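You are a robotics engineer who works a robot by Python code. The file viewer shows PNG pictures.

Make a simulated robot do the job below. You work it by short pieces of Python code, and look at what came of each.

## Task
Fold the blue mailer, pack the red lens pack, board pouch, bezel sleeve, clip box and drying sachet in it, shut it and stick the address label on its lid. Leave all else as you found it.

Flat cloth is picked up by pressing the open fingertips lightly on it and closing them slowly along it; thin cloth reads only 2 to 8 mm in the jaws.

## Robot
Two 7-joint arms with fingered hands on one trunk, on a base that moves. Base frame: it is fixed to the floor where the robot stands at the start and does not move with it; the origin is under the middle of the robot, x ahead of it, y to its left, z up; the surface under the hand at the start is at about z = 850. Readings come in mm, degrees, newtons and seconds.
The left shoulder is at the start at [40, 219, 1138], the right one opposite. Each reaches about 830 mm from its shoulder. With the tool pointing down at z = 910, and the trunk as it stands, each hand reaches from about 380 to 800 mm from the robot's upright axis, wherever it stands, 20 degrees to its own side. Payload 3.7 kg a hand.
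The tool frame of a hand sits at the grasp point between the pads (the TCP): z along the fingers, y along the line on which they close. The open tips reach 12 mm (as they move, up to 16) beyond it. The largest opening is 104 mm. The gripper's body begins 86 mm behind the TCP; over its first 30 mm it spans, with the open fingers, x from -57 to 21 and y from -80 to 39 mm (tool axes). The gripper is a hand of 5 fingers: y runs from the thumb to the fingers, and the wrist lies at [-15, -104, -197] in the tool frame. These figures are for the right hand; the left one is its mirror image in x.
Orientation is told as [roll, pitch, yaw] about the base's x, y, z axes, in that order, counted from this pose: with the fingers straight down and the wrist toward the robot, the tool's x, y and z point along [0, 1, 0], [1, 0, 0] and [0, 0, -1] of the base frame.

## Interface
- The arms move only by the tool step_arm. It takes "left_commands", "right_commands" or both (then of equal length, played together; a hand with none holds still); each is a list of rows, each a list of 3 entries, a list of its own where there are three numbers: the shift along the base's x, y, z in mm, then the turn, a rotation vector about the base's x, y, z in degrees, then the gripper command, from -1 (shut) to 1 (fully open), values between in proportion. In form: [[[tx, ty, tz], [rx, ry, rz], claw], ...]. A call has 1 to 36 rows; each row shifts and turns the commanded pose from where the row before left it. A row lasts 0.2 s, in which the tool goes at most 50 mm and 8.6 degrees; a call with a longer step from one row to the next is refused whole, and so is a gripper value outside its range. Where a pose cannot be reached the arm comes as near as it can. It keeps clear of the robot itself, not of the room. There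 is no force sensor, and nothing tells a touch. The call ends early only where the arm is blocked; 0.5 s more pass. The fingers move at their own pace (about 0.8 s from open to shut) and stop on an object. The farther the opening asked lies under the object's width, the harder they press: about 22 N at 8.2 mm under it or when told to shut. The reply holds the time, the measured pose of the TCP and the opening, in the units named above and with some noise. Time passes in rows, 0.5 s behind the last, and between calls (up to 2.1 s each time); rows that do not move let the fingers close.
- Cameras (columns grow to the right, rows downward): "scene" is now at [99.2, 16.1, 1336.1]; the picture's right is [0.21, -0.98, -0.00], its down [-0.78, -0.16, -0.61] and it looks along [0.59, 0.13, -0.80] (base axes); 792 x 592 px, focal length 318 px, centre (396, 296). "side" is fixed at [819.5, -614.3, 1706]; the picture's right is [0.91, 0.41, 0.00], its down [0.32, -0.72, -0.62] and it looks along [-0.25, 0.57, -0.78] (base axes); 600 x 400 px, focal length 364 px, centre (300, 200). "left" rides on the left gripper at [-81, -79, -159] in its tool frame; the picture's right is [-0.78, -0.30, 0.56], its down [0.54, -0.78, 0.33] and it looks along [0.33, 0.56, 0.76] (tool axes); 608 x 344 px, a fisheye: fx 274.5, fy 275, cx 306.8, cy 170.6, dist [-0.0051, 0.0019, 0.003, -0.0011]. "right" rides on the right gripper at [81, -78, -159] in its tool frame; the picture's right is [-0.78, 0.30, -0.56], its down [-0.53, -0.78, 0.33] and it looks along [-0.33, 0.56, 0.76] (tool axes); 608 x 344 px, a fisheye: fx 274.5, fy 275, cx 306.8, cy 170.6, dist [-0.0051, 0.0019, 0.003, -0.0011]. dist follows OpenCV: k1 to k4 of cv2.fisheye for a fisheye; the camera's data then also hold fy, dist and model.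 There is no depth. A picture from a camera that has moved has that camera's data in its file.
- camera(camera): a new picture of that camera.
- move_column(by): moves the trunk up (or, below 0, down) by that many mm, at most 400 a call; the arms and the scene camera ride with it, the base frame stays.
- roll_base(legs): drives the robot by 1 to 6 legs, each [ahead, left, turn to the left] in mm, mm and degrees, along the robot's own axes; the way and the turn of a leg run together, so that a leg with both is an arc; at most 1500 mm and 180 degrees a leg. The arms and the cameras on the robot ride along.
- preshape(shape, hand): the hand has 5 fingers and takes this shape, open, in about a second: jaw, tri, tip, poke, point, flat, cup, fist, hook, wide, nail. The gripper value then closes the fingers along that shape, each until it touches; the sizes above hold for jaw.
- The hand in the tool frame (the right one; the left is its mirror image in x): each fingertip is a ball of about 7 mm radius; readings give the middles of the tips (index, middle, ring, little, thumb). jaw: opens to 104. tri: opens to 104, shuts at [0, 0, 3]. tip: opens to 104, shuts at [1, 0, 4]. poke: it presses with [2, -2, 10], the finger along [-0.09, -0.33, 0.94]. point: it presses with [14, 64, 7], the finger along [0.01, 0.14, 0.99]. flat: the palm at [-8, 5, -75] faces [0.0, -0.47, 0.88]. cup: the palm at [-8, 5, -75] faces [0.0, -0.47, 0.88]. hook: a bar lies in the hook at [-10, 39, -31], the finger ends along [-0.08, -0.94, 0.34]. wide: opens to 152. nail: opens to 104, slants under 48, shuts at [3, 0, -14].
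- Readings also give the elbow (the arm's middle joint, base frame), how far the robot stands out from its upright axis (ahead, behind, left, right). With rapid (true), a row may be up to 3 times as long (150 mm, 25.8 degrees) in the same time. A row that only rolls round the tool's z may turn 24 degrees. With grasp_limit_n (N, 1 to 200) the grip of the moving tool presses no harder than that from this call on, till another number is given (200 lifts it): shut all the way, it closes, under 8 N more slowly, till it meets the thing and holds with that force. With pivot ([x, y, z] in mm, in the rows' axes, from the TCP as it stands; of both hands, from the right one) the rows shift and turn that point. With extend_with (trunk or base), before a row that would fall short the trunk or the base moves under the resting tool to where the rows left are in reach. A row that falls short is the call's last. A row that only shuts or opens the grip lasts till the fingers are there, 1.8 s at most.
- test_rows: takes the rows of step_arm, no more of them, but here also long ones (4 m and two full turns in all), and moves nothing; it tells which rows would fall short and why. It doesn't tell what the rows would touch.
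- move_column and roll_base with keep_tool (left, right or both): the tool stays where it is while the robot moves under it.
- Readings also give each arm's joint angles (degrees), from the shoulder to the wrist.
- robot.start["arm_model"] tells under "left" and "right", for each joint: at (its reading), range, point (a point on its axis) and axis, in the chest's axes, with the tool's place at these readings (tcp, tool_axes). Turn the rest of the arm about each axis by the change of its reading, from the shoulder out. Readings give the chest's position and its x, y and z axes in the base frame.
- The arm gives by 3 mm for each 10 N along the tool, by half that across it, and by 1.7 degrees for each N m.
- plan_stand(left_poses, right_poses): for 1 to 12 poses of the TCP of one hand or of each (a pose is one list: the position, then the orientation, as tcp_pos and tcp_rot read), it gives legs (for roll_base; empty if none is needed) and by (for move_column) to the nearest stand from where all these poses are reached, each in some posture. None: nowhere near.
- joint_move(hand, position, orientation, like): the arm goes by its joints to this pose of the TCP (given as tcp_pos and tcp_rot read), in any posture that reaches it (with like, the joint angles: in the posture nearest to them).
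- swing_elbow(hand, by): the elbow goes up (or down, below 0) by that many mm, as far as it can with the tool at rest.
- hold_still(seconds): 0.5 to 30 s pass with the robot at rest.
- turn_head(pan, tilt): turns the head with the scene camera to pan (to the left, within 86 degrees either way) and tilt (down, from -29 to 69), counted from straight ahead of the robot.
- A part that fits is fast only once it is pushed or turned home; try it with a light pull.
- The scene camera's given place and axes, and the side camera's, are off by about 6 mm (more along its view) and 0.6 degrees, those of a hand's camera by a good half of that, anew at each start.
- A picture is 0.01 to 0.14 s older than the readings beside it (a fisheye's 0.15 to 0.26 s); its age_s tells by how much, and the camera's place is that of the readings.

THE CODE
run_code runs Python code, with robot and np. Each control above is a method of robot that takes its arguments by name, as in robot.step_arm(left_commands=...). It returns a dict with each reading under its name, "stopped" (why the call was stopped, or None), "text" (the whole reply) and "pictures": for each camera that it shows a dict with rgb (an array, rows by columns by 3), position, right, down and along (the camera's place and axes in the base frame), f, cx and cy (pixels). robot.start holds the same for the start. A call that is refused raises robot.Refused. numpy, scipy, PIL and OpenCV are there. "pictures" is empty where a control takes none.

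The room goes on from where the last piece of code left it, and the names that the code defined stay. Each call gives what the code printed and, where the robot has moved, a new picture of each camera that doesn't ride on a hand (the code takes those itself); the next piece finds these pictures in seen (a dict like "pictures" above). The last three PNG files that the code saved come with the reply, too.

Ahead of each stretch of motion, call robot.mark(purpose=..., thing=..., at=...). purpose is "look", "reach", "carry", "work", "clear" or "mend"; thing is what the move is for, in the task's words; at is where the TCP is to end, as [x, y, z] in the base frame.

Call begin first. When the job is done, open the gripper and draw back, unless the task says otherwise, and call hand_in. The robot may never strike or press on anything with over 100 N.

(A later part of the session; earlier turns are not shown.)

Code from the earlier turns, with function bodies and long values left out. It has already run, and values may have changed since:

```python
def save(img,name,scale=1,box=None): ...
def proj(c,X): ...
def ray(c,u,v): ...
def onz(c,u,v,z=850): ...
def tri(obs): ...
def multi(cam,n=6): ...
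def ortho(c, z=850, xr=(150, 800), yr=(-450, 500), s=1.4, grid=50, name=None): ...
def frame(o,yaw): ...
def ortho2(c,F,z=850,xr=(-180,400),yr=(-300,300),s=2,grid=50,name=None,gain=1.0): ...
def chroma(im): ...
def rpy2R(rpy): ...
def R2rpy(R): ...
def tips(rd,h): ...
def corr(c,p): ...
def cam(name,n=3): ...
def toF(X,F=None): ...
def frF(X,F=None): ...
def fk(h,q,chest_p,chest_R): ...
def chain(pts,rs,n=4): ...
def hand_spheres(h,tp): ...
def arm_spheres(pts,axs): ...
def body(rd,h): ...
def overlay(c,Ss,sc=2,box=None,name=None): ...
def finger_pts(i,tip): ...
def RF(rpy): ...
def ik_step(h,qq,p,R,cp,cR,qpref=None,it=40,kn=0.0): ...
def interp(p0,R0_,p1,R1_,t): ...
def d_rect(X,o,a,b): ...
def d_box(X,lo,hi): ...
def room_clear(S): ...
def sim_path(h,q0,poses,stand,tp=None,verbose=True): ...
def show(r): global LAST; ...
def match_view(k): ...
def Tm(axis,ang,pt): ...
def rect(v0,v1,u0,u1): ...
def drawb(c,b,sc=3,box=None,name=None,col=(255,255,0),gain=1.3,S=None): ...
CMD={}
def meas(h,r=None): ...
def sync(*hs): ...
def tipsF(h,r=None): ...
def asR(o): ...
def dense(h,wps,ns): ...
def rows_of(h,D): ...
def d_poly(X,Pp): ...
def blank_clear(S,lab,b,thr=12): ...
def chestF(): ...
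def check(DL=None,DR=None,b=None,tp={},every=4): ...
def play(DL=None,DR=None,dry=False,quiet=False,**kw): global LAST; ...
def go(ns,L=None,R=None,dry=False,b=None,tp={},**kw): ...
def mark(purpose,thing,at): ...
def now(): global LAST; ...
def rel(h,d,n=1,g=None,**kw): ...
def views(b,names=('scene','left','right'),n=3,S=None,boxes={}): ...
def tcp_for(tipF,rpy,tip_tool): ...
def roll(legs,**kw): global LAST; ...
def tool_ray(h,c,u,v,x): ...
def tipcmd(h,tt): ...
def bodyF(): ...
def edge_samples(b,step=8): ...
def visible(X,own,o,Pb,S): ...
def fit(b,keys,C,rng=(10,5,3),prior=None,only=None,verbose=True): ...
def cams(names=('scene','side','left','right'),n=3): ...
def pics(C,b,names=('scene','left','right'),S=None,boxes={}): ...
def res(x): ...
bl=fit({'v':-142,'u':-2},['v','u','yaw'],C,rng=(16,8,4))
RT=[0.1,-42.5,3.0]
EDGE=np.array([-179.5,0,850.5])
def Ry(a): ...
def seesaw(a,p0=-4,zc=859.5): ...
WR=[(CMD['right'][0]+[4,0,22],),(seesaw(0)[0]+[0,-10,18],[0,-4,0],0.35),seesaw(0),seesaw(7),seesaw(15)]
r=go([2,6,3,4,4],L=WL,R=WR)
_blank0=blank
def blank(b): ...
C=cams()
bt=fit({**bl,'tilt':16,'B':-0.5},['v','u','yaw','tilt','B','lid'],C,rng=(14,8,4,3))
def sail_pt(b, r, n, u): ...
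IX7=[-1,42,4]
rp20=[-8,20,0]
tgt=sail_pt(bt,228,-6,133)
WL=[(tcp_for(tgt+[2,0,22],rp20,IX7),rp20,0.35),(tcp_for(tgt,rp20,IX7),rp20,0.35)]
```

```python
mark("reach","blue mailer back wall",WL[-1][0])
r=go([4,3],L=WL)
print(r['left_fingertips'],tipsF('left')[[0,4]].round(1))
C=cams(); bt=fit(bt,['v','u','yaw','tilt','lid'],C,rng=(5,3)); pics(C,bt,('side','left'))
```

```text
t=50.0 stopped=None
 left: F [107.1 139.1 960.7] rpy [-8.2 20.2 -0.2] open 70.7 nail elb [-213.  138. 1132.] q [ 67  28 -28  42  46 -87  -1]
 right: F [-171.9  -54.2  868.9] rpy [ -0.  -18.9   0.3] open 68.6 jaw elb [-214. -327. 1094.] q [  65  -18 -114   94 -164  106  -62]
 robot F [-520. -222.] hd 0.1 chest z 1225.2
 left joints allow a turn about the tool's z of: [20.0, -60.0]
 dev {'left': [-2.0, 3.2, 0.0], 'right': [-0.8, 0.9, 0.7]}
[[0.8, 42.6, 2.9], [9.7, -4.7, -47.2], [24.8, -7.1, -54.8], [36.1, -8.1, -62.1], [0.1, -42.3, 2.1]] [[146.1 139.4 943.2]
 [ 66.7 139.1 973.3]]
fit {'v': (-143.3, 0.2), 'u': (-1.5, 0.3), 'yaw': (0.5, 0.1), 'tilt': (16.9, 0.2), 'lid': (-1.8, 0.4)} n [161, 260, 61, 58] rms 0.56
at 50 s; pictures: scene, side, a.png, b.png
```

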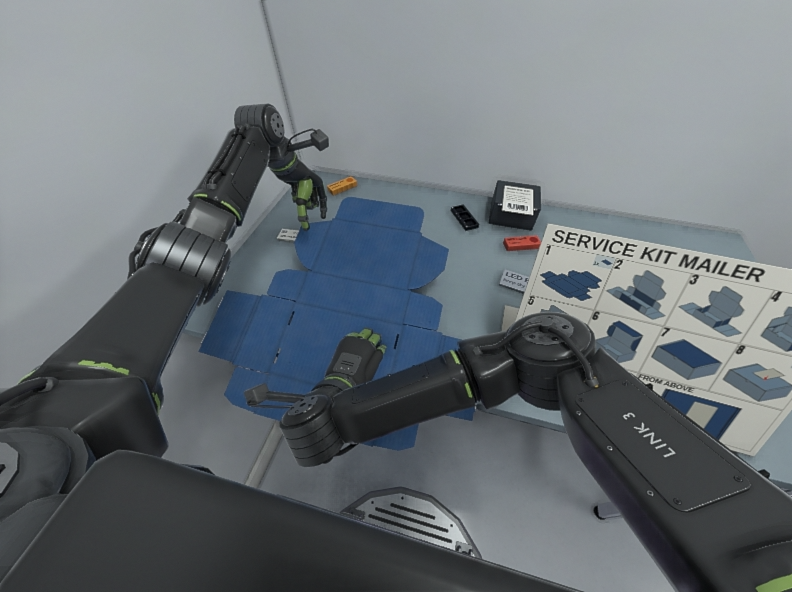

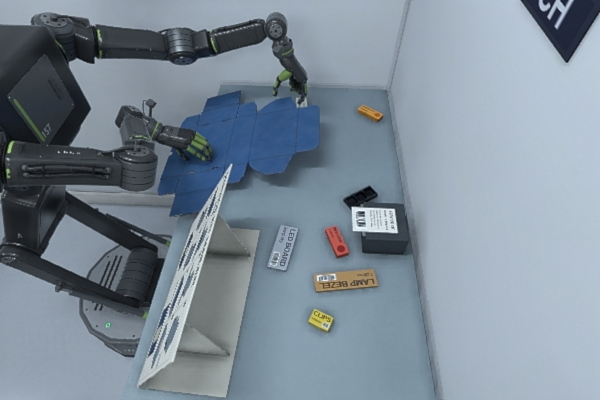

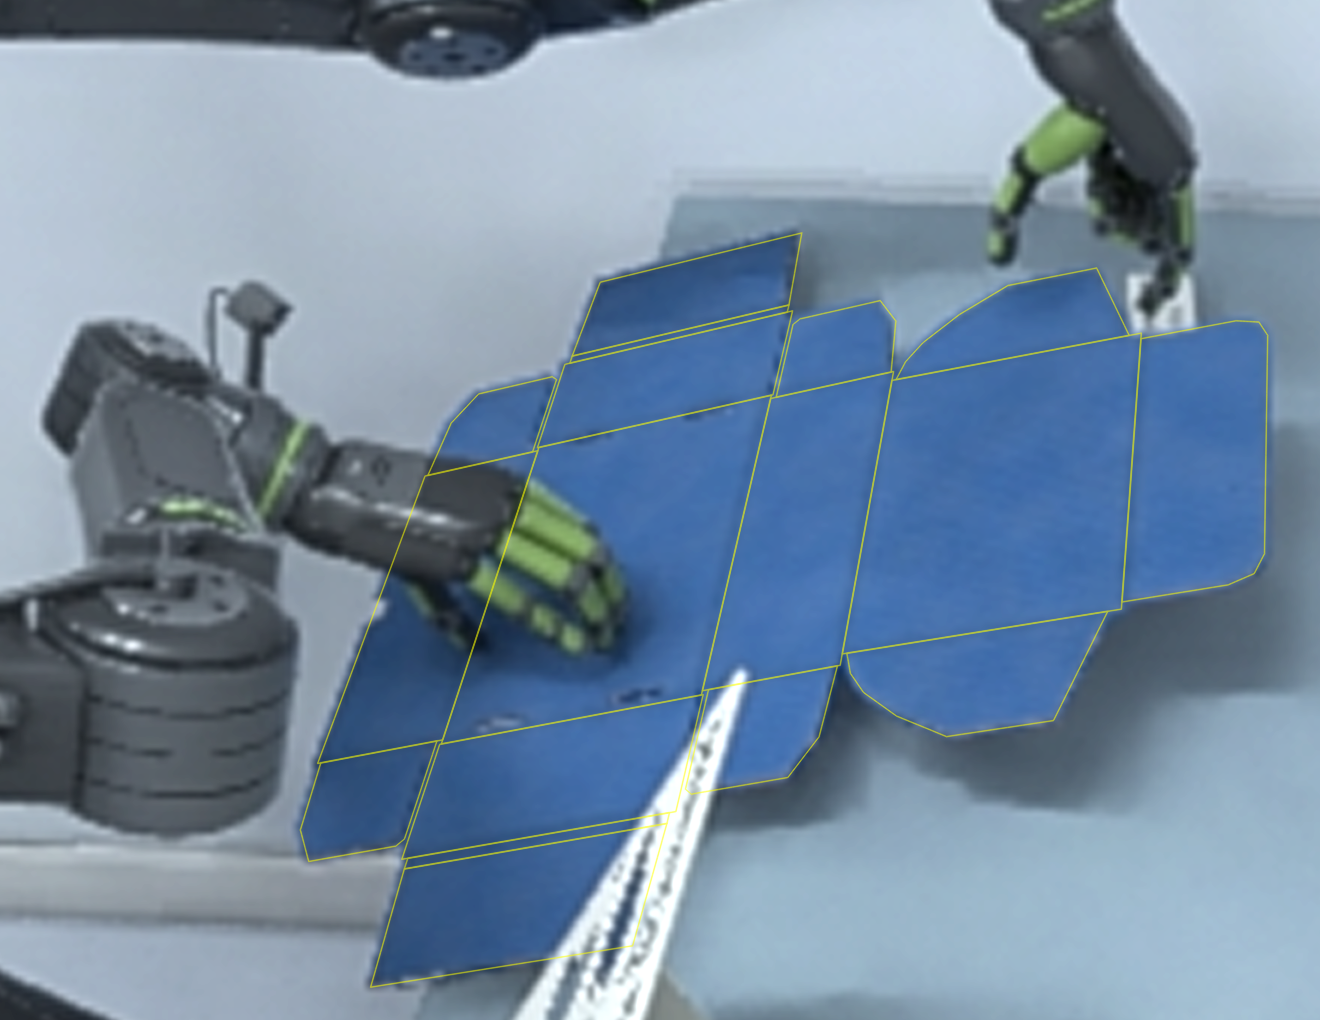

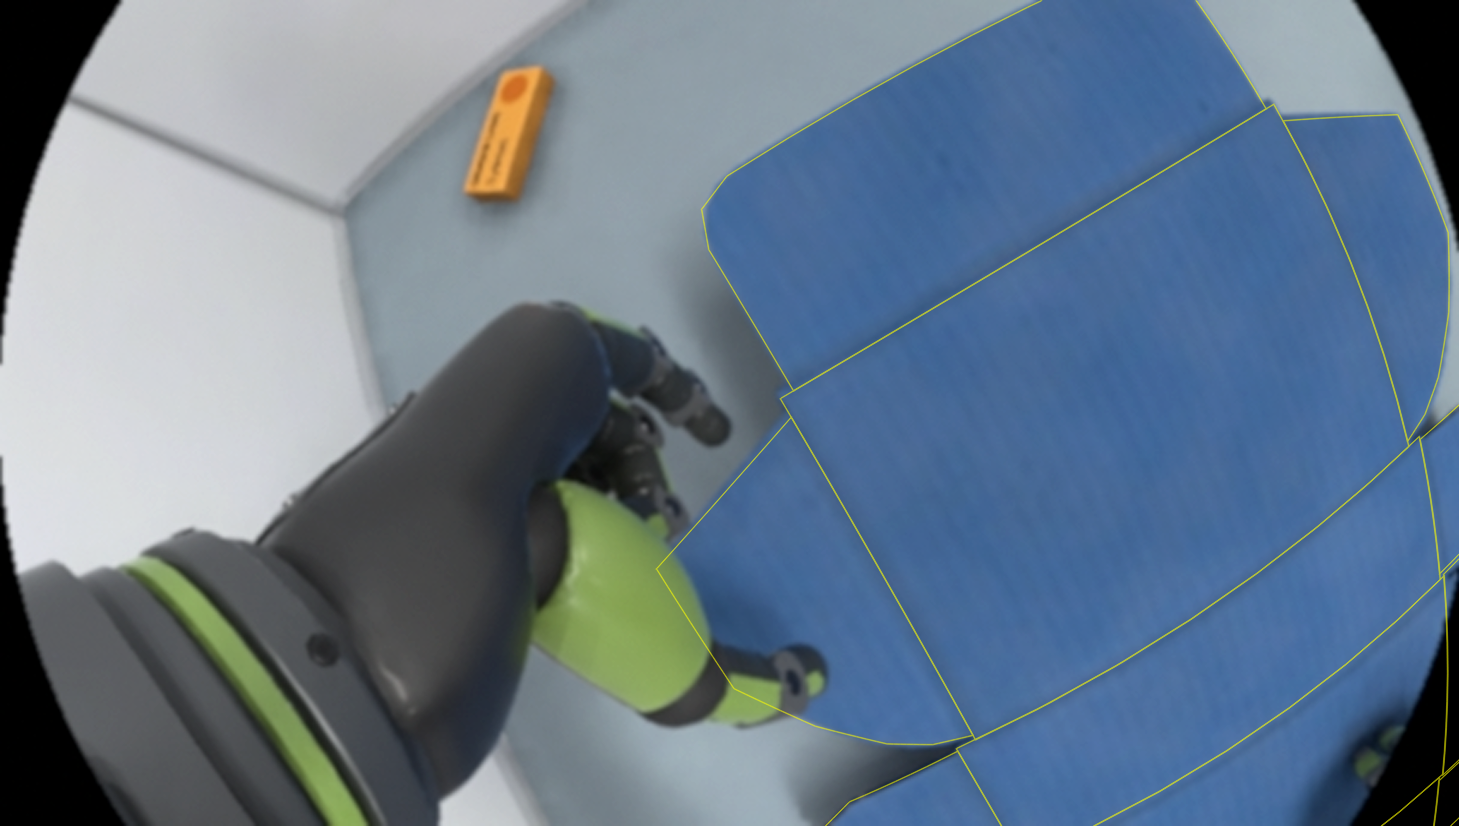

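```python
CMD['left']=(CMD['left'][0]+[-0.8,2.8,0.3],CMD['left'][1]); CMD['right']=(CMD['right'][0]+[-0.3,1,0.5],CMD['right'][1])
IX7=[0.8,42.6,2.9]
def idx_on_sail(b,phi=20,r=195,u=132,extra=0):
    th=b.get('B',0)+b.get('tilt',0); g=np.radians(max(77-phi-th,0)); n=-(8/np.cos(g)+15*np.tan(g))-extra
    rp=[-8,phi,0]; return (tcp_for(sail_pt(b,r,n,u),rp,IX7),rp)
b0={**bt,'B':-1.2,'lid':0}
WL=[(tcp_for(sail_pt(b0,220,-25,133),rp20,IX7),rp20),idx_on_sail(b0,extra=3),idx_on_sail({**b0,'tilt':8,'B':13}),idx_on_sail({**b0,'tilt':0,'B':28}),idx_on_sail({**b0,'tilt':0,'B':33})]
WR=[seesaw(15),seesaw(15),seesaw(5),seesaw(-4,zc=858.5),seesaw(-6,zc=858)]
go([3,3,5,5,2],L=WL,R=WR,dry=True)
mark("work","blue mailer back wall",WL[-1][0])
r=go([3,3,5,5,2],L=WL,R=WR)
print(tipsF('left')[[0,4]].round(1),tipsF('right')[[0,1,4]].round(1))
C=cams(); bt=fit({**bl,'v':-143.3,'B':30,'lid':3},['v','u','yaw','B','lid','wL','tilt'],C,rng=(14,8,4,3)); pics(C,bt,('side','left','right'))
```

```text
check {'rtable': (-1, 17), 'hands': (48, 14)} {'left': [56, 35, -25, 63, 48, -93, 7], 'right': [53, -11, -90, 91, -162, 101, -86]}
 max step {'left_commands': (11, np.float64(0.0)), 'right_commands': (1, np.float64(2.0))}
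 test: ['every row is in reach']
t=54.1 stopped=None
 left: F [ 63.8 132.7 961.7] rpy [-8.2 20.2  0.1] open 70.7 nail elb [-250.  169. 1094.] q [ 56  34 -24  63  48 -93   8]
 right: F [-165.6  -54.8  865.8] rpy [-0.2  1.3 -0.1] open 70.1 jaw elb [-210. -357. 1073.] q [  60  -12  -96   91 -154   99  -78]
 robot F [-520. -222.] hd 0.1 chest z 1226.5
 left joints allow a turn about the tool's z of: [50.0, -90.0]
 right joints allow a turn about the tool's z of: [20.0, -80.0]
 dev {'left': [-1.2, 0.5, -0.4], 'right': [-0.1, 0.3, 3.2]}
[[102.7 133.2 944.2]
 [ 23.3 132.5 974.3]] [[-123.6  -48.   860.3]
 [-124.4  -65.8  861.2]
 [-208.   -54.4  863.9]]
fit {'v': (-150.6, 0.2), 'u': (-4.3, 0.2), 'yaw': (1.6, 0.0), 'B': (23.5, 0.7), 'lid': (10.7, 0.7), 'wL': (0.5, 1.1), 'tilt': (0.7, 0.2)} n [216, 230, 62, 45] rms 0.44
at 54 s; pictures: scene, side, a.png, b.png, c.png
```

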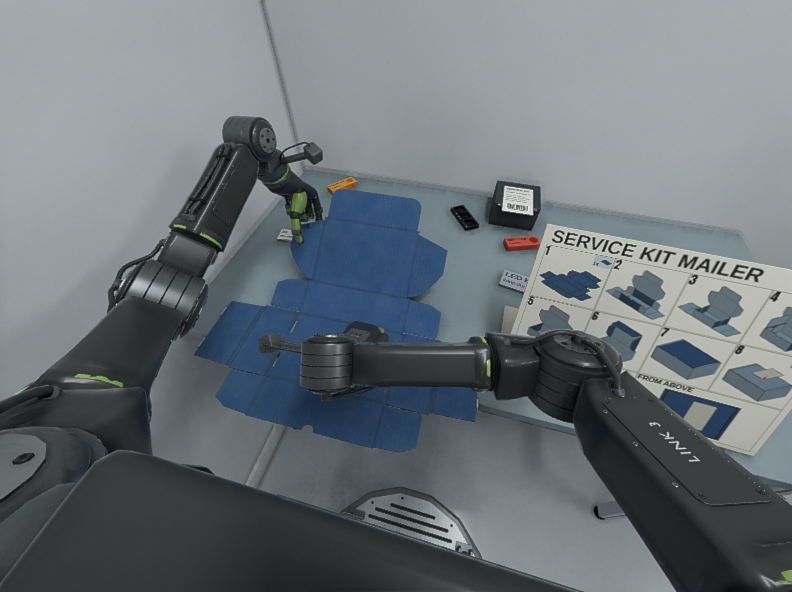

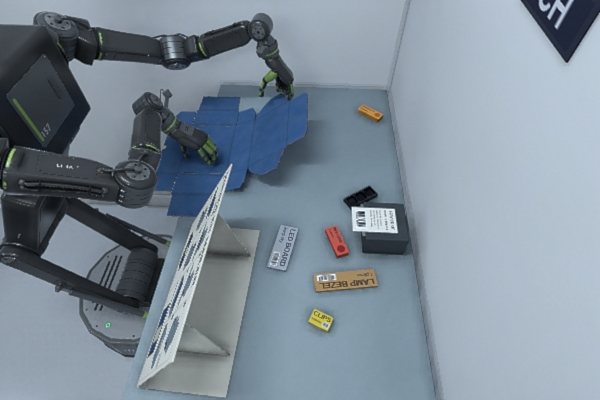

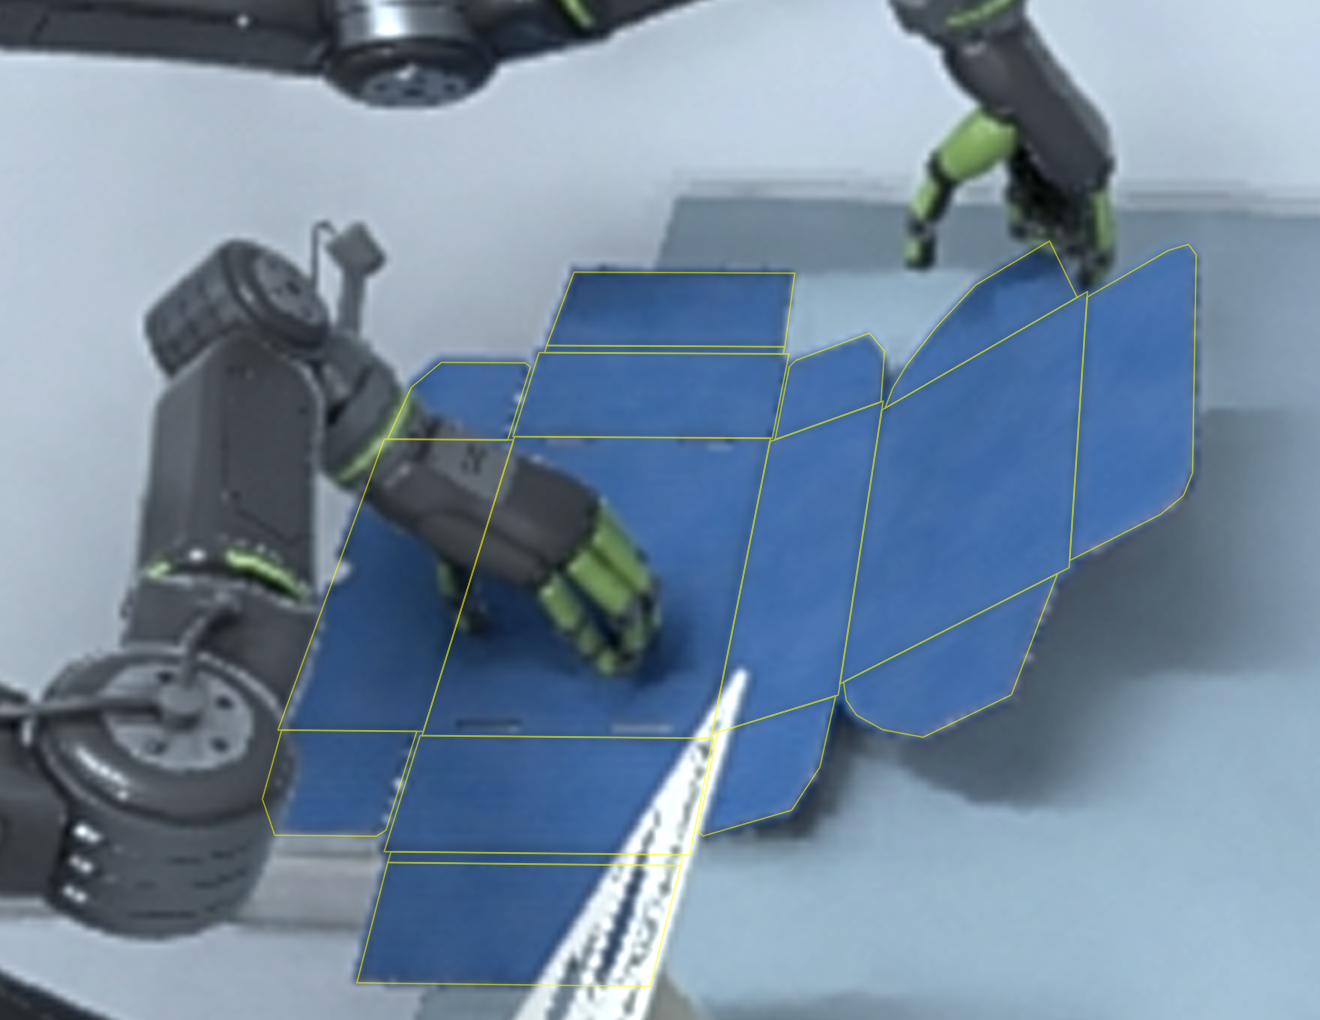

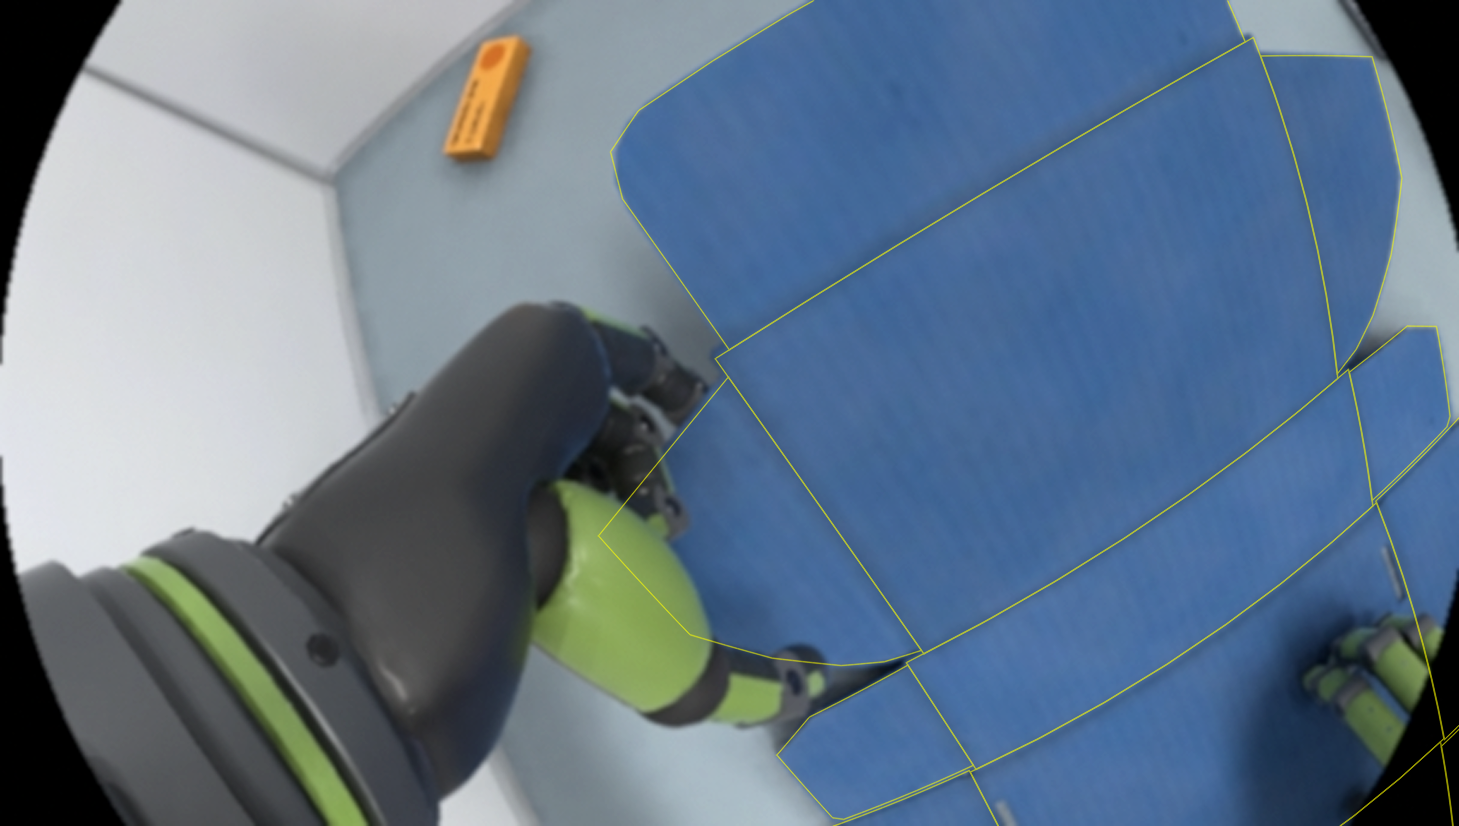

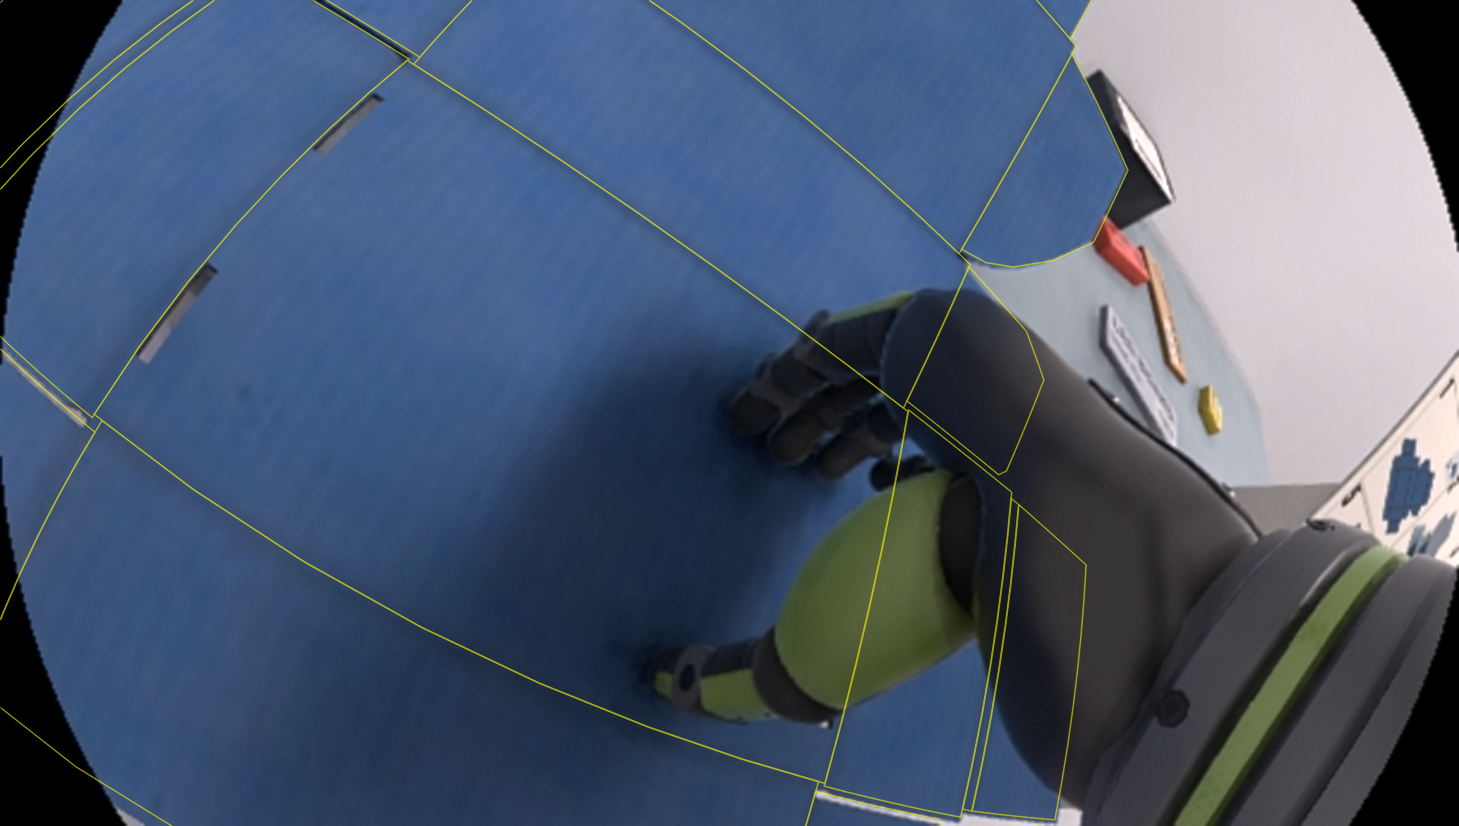

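```python
def lid_pt(b,s,n,u):
    Pb=blank(b)['lid']; o=(Pb[0]+Pb[3])/2; e=(Pb[1]-Pb[0])/147.5; eu=(Pb[3]-Pb[0])/218
    return o+e*s+eu*u+np.cross(e,eu)*n
def idx_on_lid(b,phi=20,d=17,u=132,extra=0):
    th=b.get('B',0)+b.get('lid',0); g=np.radians(max(77-phi-th,0)); n=-(8/np.cos(g)+d*np.tan(g))-extra
    rp=[-8,phi,0]; return (tcp_for(lid_pt(b,133-d,n,u),rp,IX7),rp)
bl={'v':-150.6,'u':-4.3,'yaw':1.6}
WL=[idx_on_lid({**bl,'B':25,'lid':11},d=11),idx_on_lid({**bl,'B':38,'lid':13},d=16),idx_on_lid({**bl,'B':52,'lid':14},17),idx_on_lid({**bl,'B':66,'lid':14},13),idx_on_lid({**bl,'B':80,'lid':14},8)]
pr=CMD['right'][0]+[0,0,-1.5]; WR=[(pr,)]*5
go([2,3,3,3,3],L=WL,R=WR,dry=True)
```

```text
check {'rtable': (-2, 13), 'hands': (54, 0)} {'left': [24, 55, 5, 119, 64, -103, 27], 'right': [60, -11, -96, 91, -154, 98, -79]}
 max step {'left_commands': (20, np.float64(1.7)), 'right_commands': (1, np.float64(0.0))}
 test: ['every row is in reach']
at 54 s; pictures: scene, side
```

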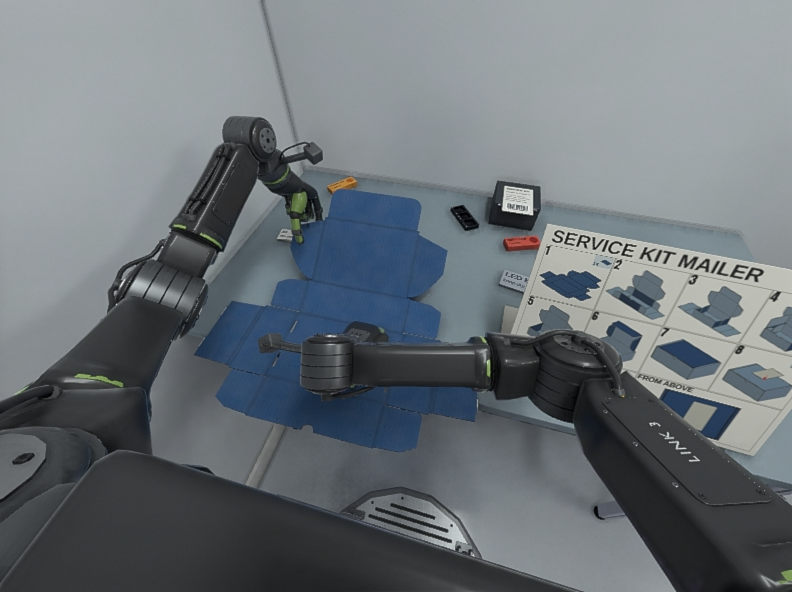

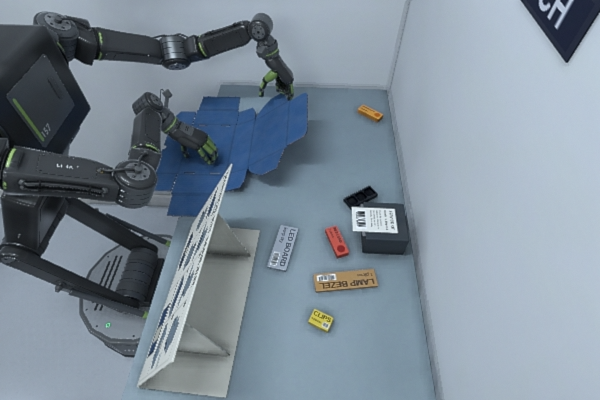

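```python
mark("work","blue mailer back wall",WL[-1][0])
r=go([2,3,3,3,3],L=WL,R=WR)
print(tipsF('left')[[0,4]].round(1),tipsF('right')[[0,1,4]].round(1))
C=cams(); bt=fit({**bl,'B':78,'lid':16},['v','u','yaw','B','lid','wL','tuck'],C,rng=(14,8,4,3)); pics(C,bt,('side','left','right'))
```

```text
t=58.0 stopped=None
 left: F [-106.9  128.2 1051.5] rpy [-8.2  8.1 -0.3] open 70.5 nail elb [-404.  273. 1096.] q [ 24  61   1 119  68 -96  30]
 right: F [-166.6  -53.8  865.8] rpy [-0.2  1.  -0.1] open 71.1 jaw elb [-210. -359. 1071.] q [  60  -11  -96   91 -154   99  -78]
 robot F [-520. -222.] hd 0.1 chest z 1224.9
 left joints allow a turn about the tool's z of: [190.0, -150.0]
 right joints allow a turn about the tool's z of: [20.0, -80.0]
 dev {'left': [-0.6, -1.5, -1.0], 'right': [-1.2, 1.3, 4.7]}
[[ -65.8  127.6 1042.5]
 [-149.1  128.3 1055.4]] [[-124.6  -47.1  860.5]
 [-125.2  -64.8  861.6]
 [-209.   -53.5  863.6]]
fit {'v': (-152.3, 0.2), 'u': (-4.0, 0.2), 'yaw': (2.7, 0.1), 'B': (76.4, 0.4), 'lid': (21.9, 0.7), 'wL': (-0.1, 0.7), 'tuck': (-14.1, 1.4)} n [199, 353, 95, 40] rms 0.57
at 58 s; pictures: scene, side, a.png, b.png, c.png
```

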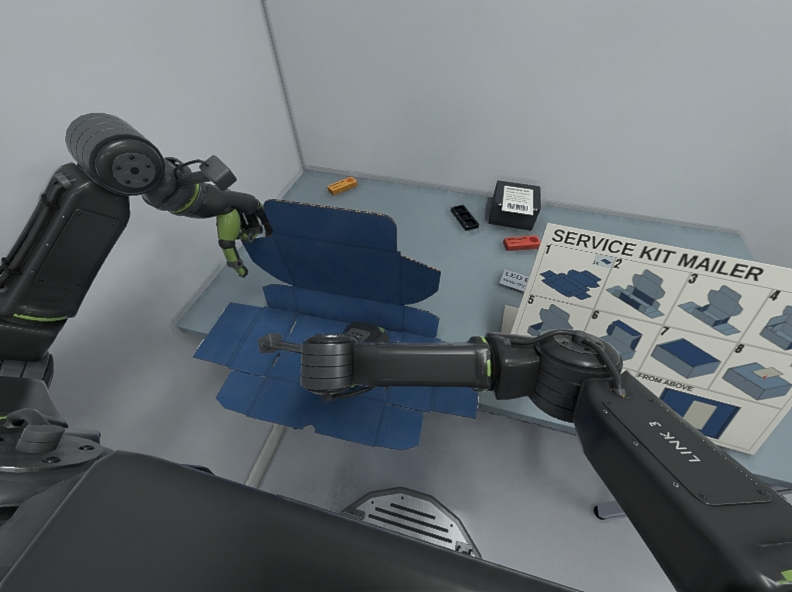

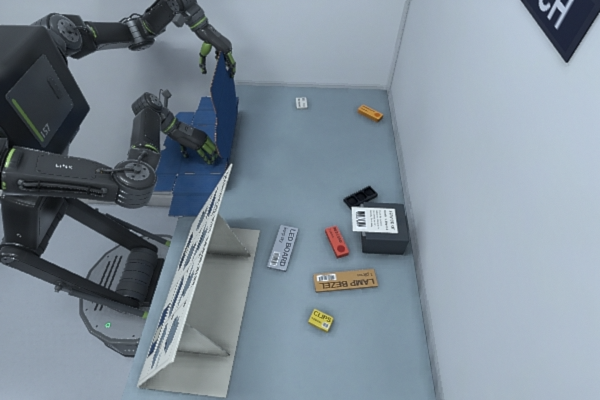

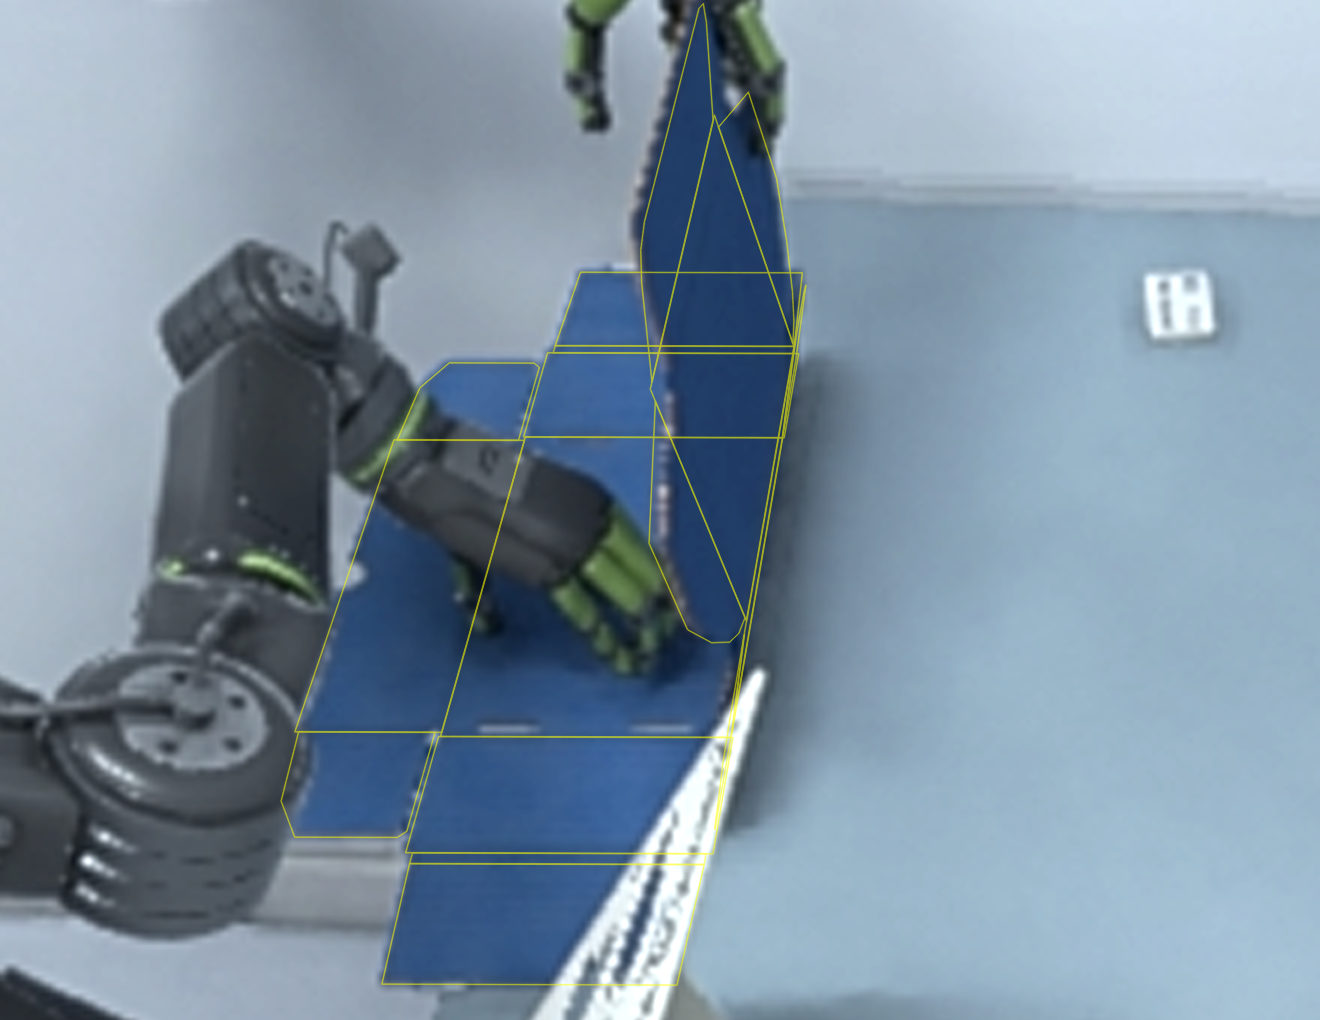

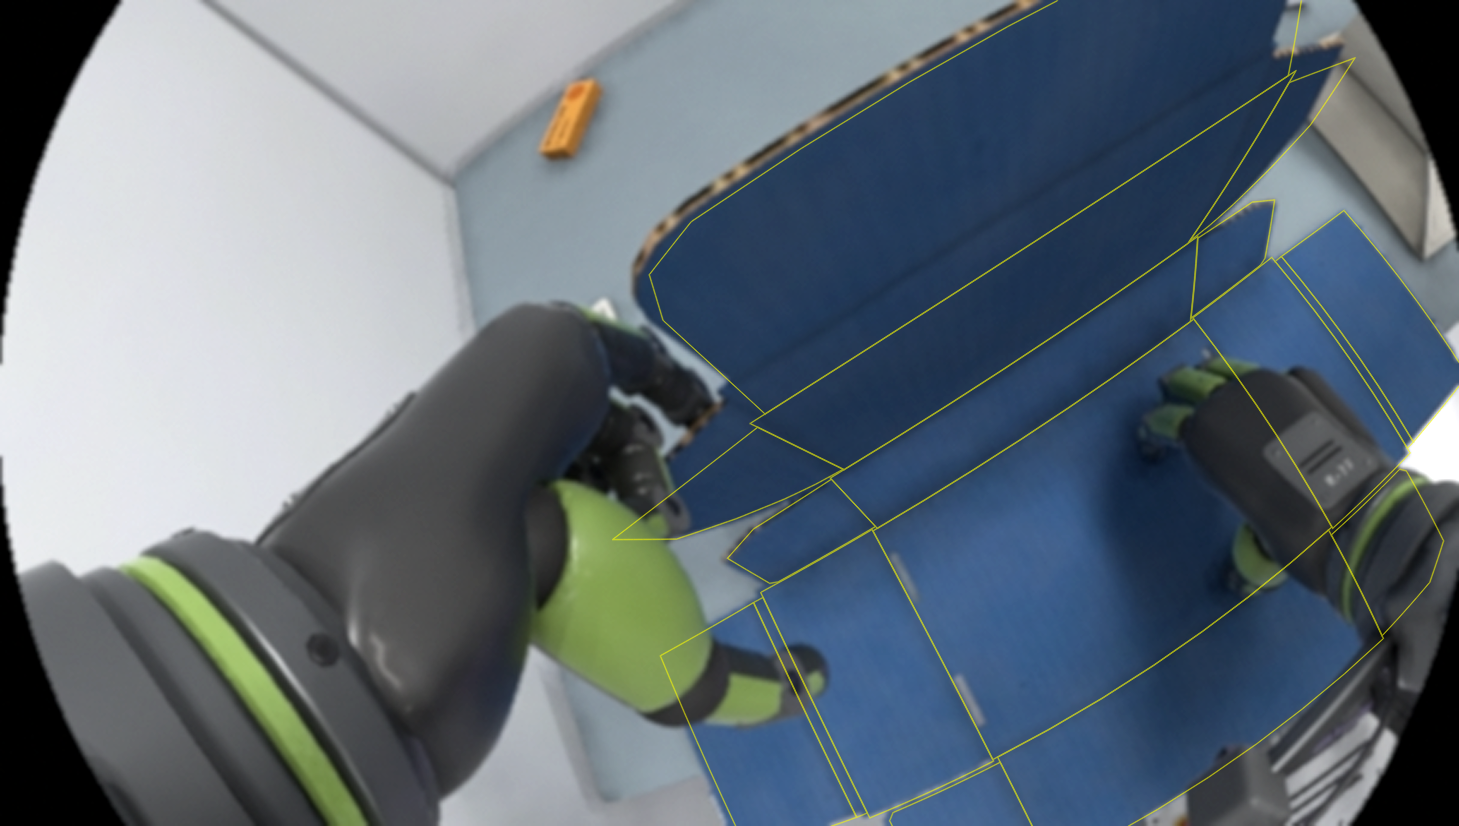

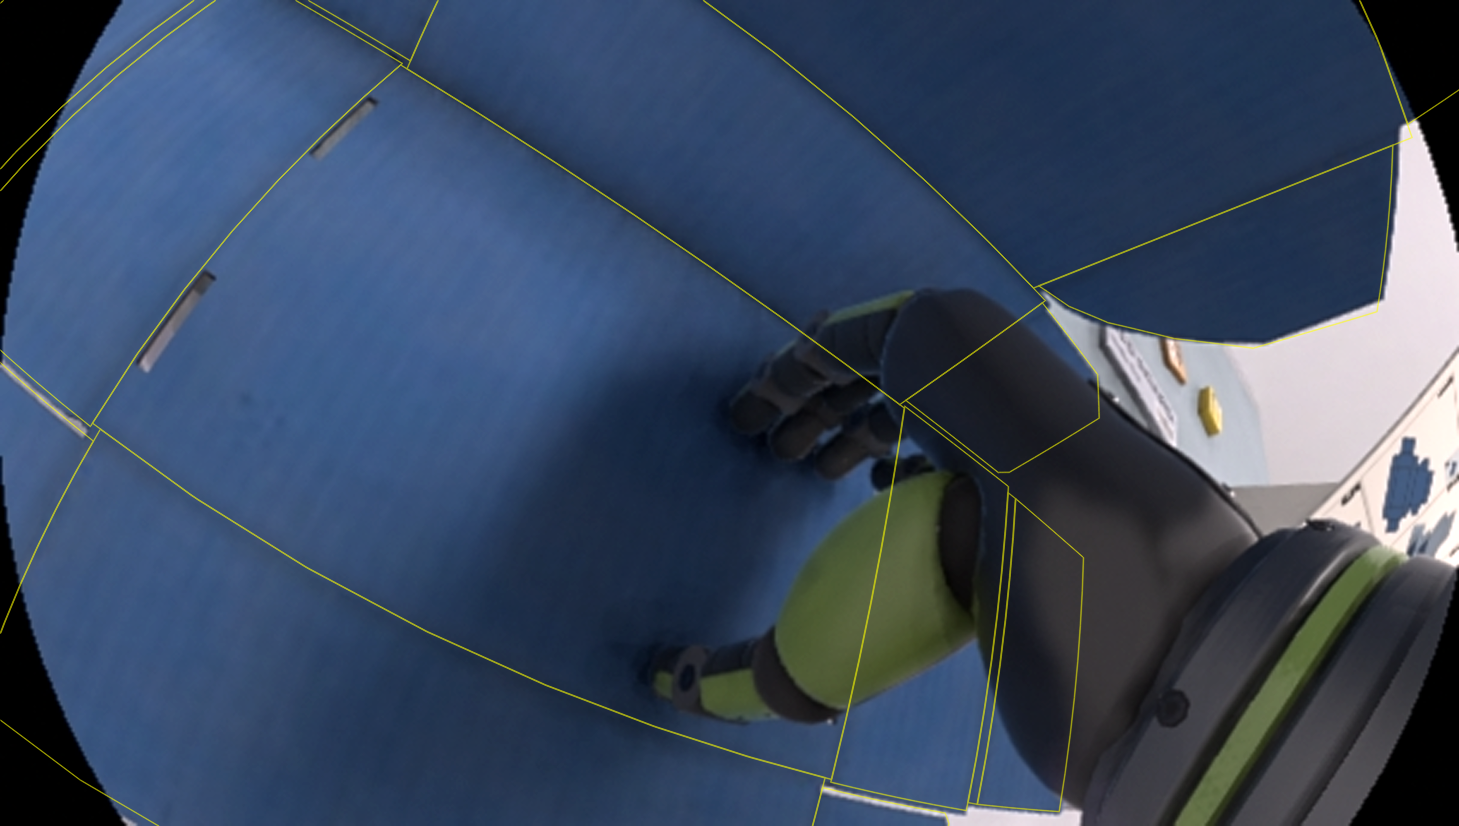

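```python
bt=fit({**bt,'tuck':0,'wL':0,'lid':17},['v','u','yaw','B','lid'],C,rng=(8,4,3))
bl={k:bt[k] for k in('v','u','yaw')}
WL=[idx_on_lid({**bl,'B':66,'lid':8},13),idx_on_lid({**bl,'B':52,'lid':2},17)]
mark("work","blue mailer back wall",WL[-1][0])
r=go([3,3],L=WL)
print(tipsF('left')[[0,4]].round(1))
C=cams(); b2=fit({**bl,'B':55,'lid':2},['v','u','yaw','B','lid'],C,rng=(18,10,5,3)); pics(C,b2,('side','left','scene'))
```

```text
fit {'v': (-152.4, 0.2), 'u': (-3.9, 0.2), 'yaw': (2.6, 0.1), 'B': (78.0, 0.3), 'lid': (15.7, 0.5)} n [217, 355, 99, 47] rms 0.56
t=59.8 stopped=None
 left: F [   1.3  136.4 1016. ] rpy [-8.1 17.1  0. ] open 70.7 nail elb [-298.  223. 1095.] q [ 50  46 -22  87  58 -99  18]
 right: F [-166.4  -53.6  865.6] rpy [-0.2  1.  -0.1] open 71.0 jaw elb [-210. -357. 1070.] q [  60  -12  -96   91 -154   99  -78]
 robot F [-520. -222.] hd 0.1 chest z 1225.2
 left joints allow a turn about the tool's z of: [80.0, -130.0]
 dev {'left': [-0.3, -0.3, 0.4], 'right': [-1.0, 1.5, 4.5]}
[[  40.5  135.9 1000.7]
 [ -39.7  136.2 1026.4]]
fit {'v': (-152.0, 0.2), 'u': (-4.0, 0.2), 'yaw': (2.8, 0.0), 'B': (51.7, 0.3), 'lid': (4.4, 0.5)} n [217, 222, 91, 59] rms 0.49
at 60 s; pictures: scene, side, a.png, b.png, c.png
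```

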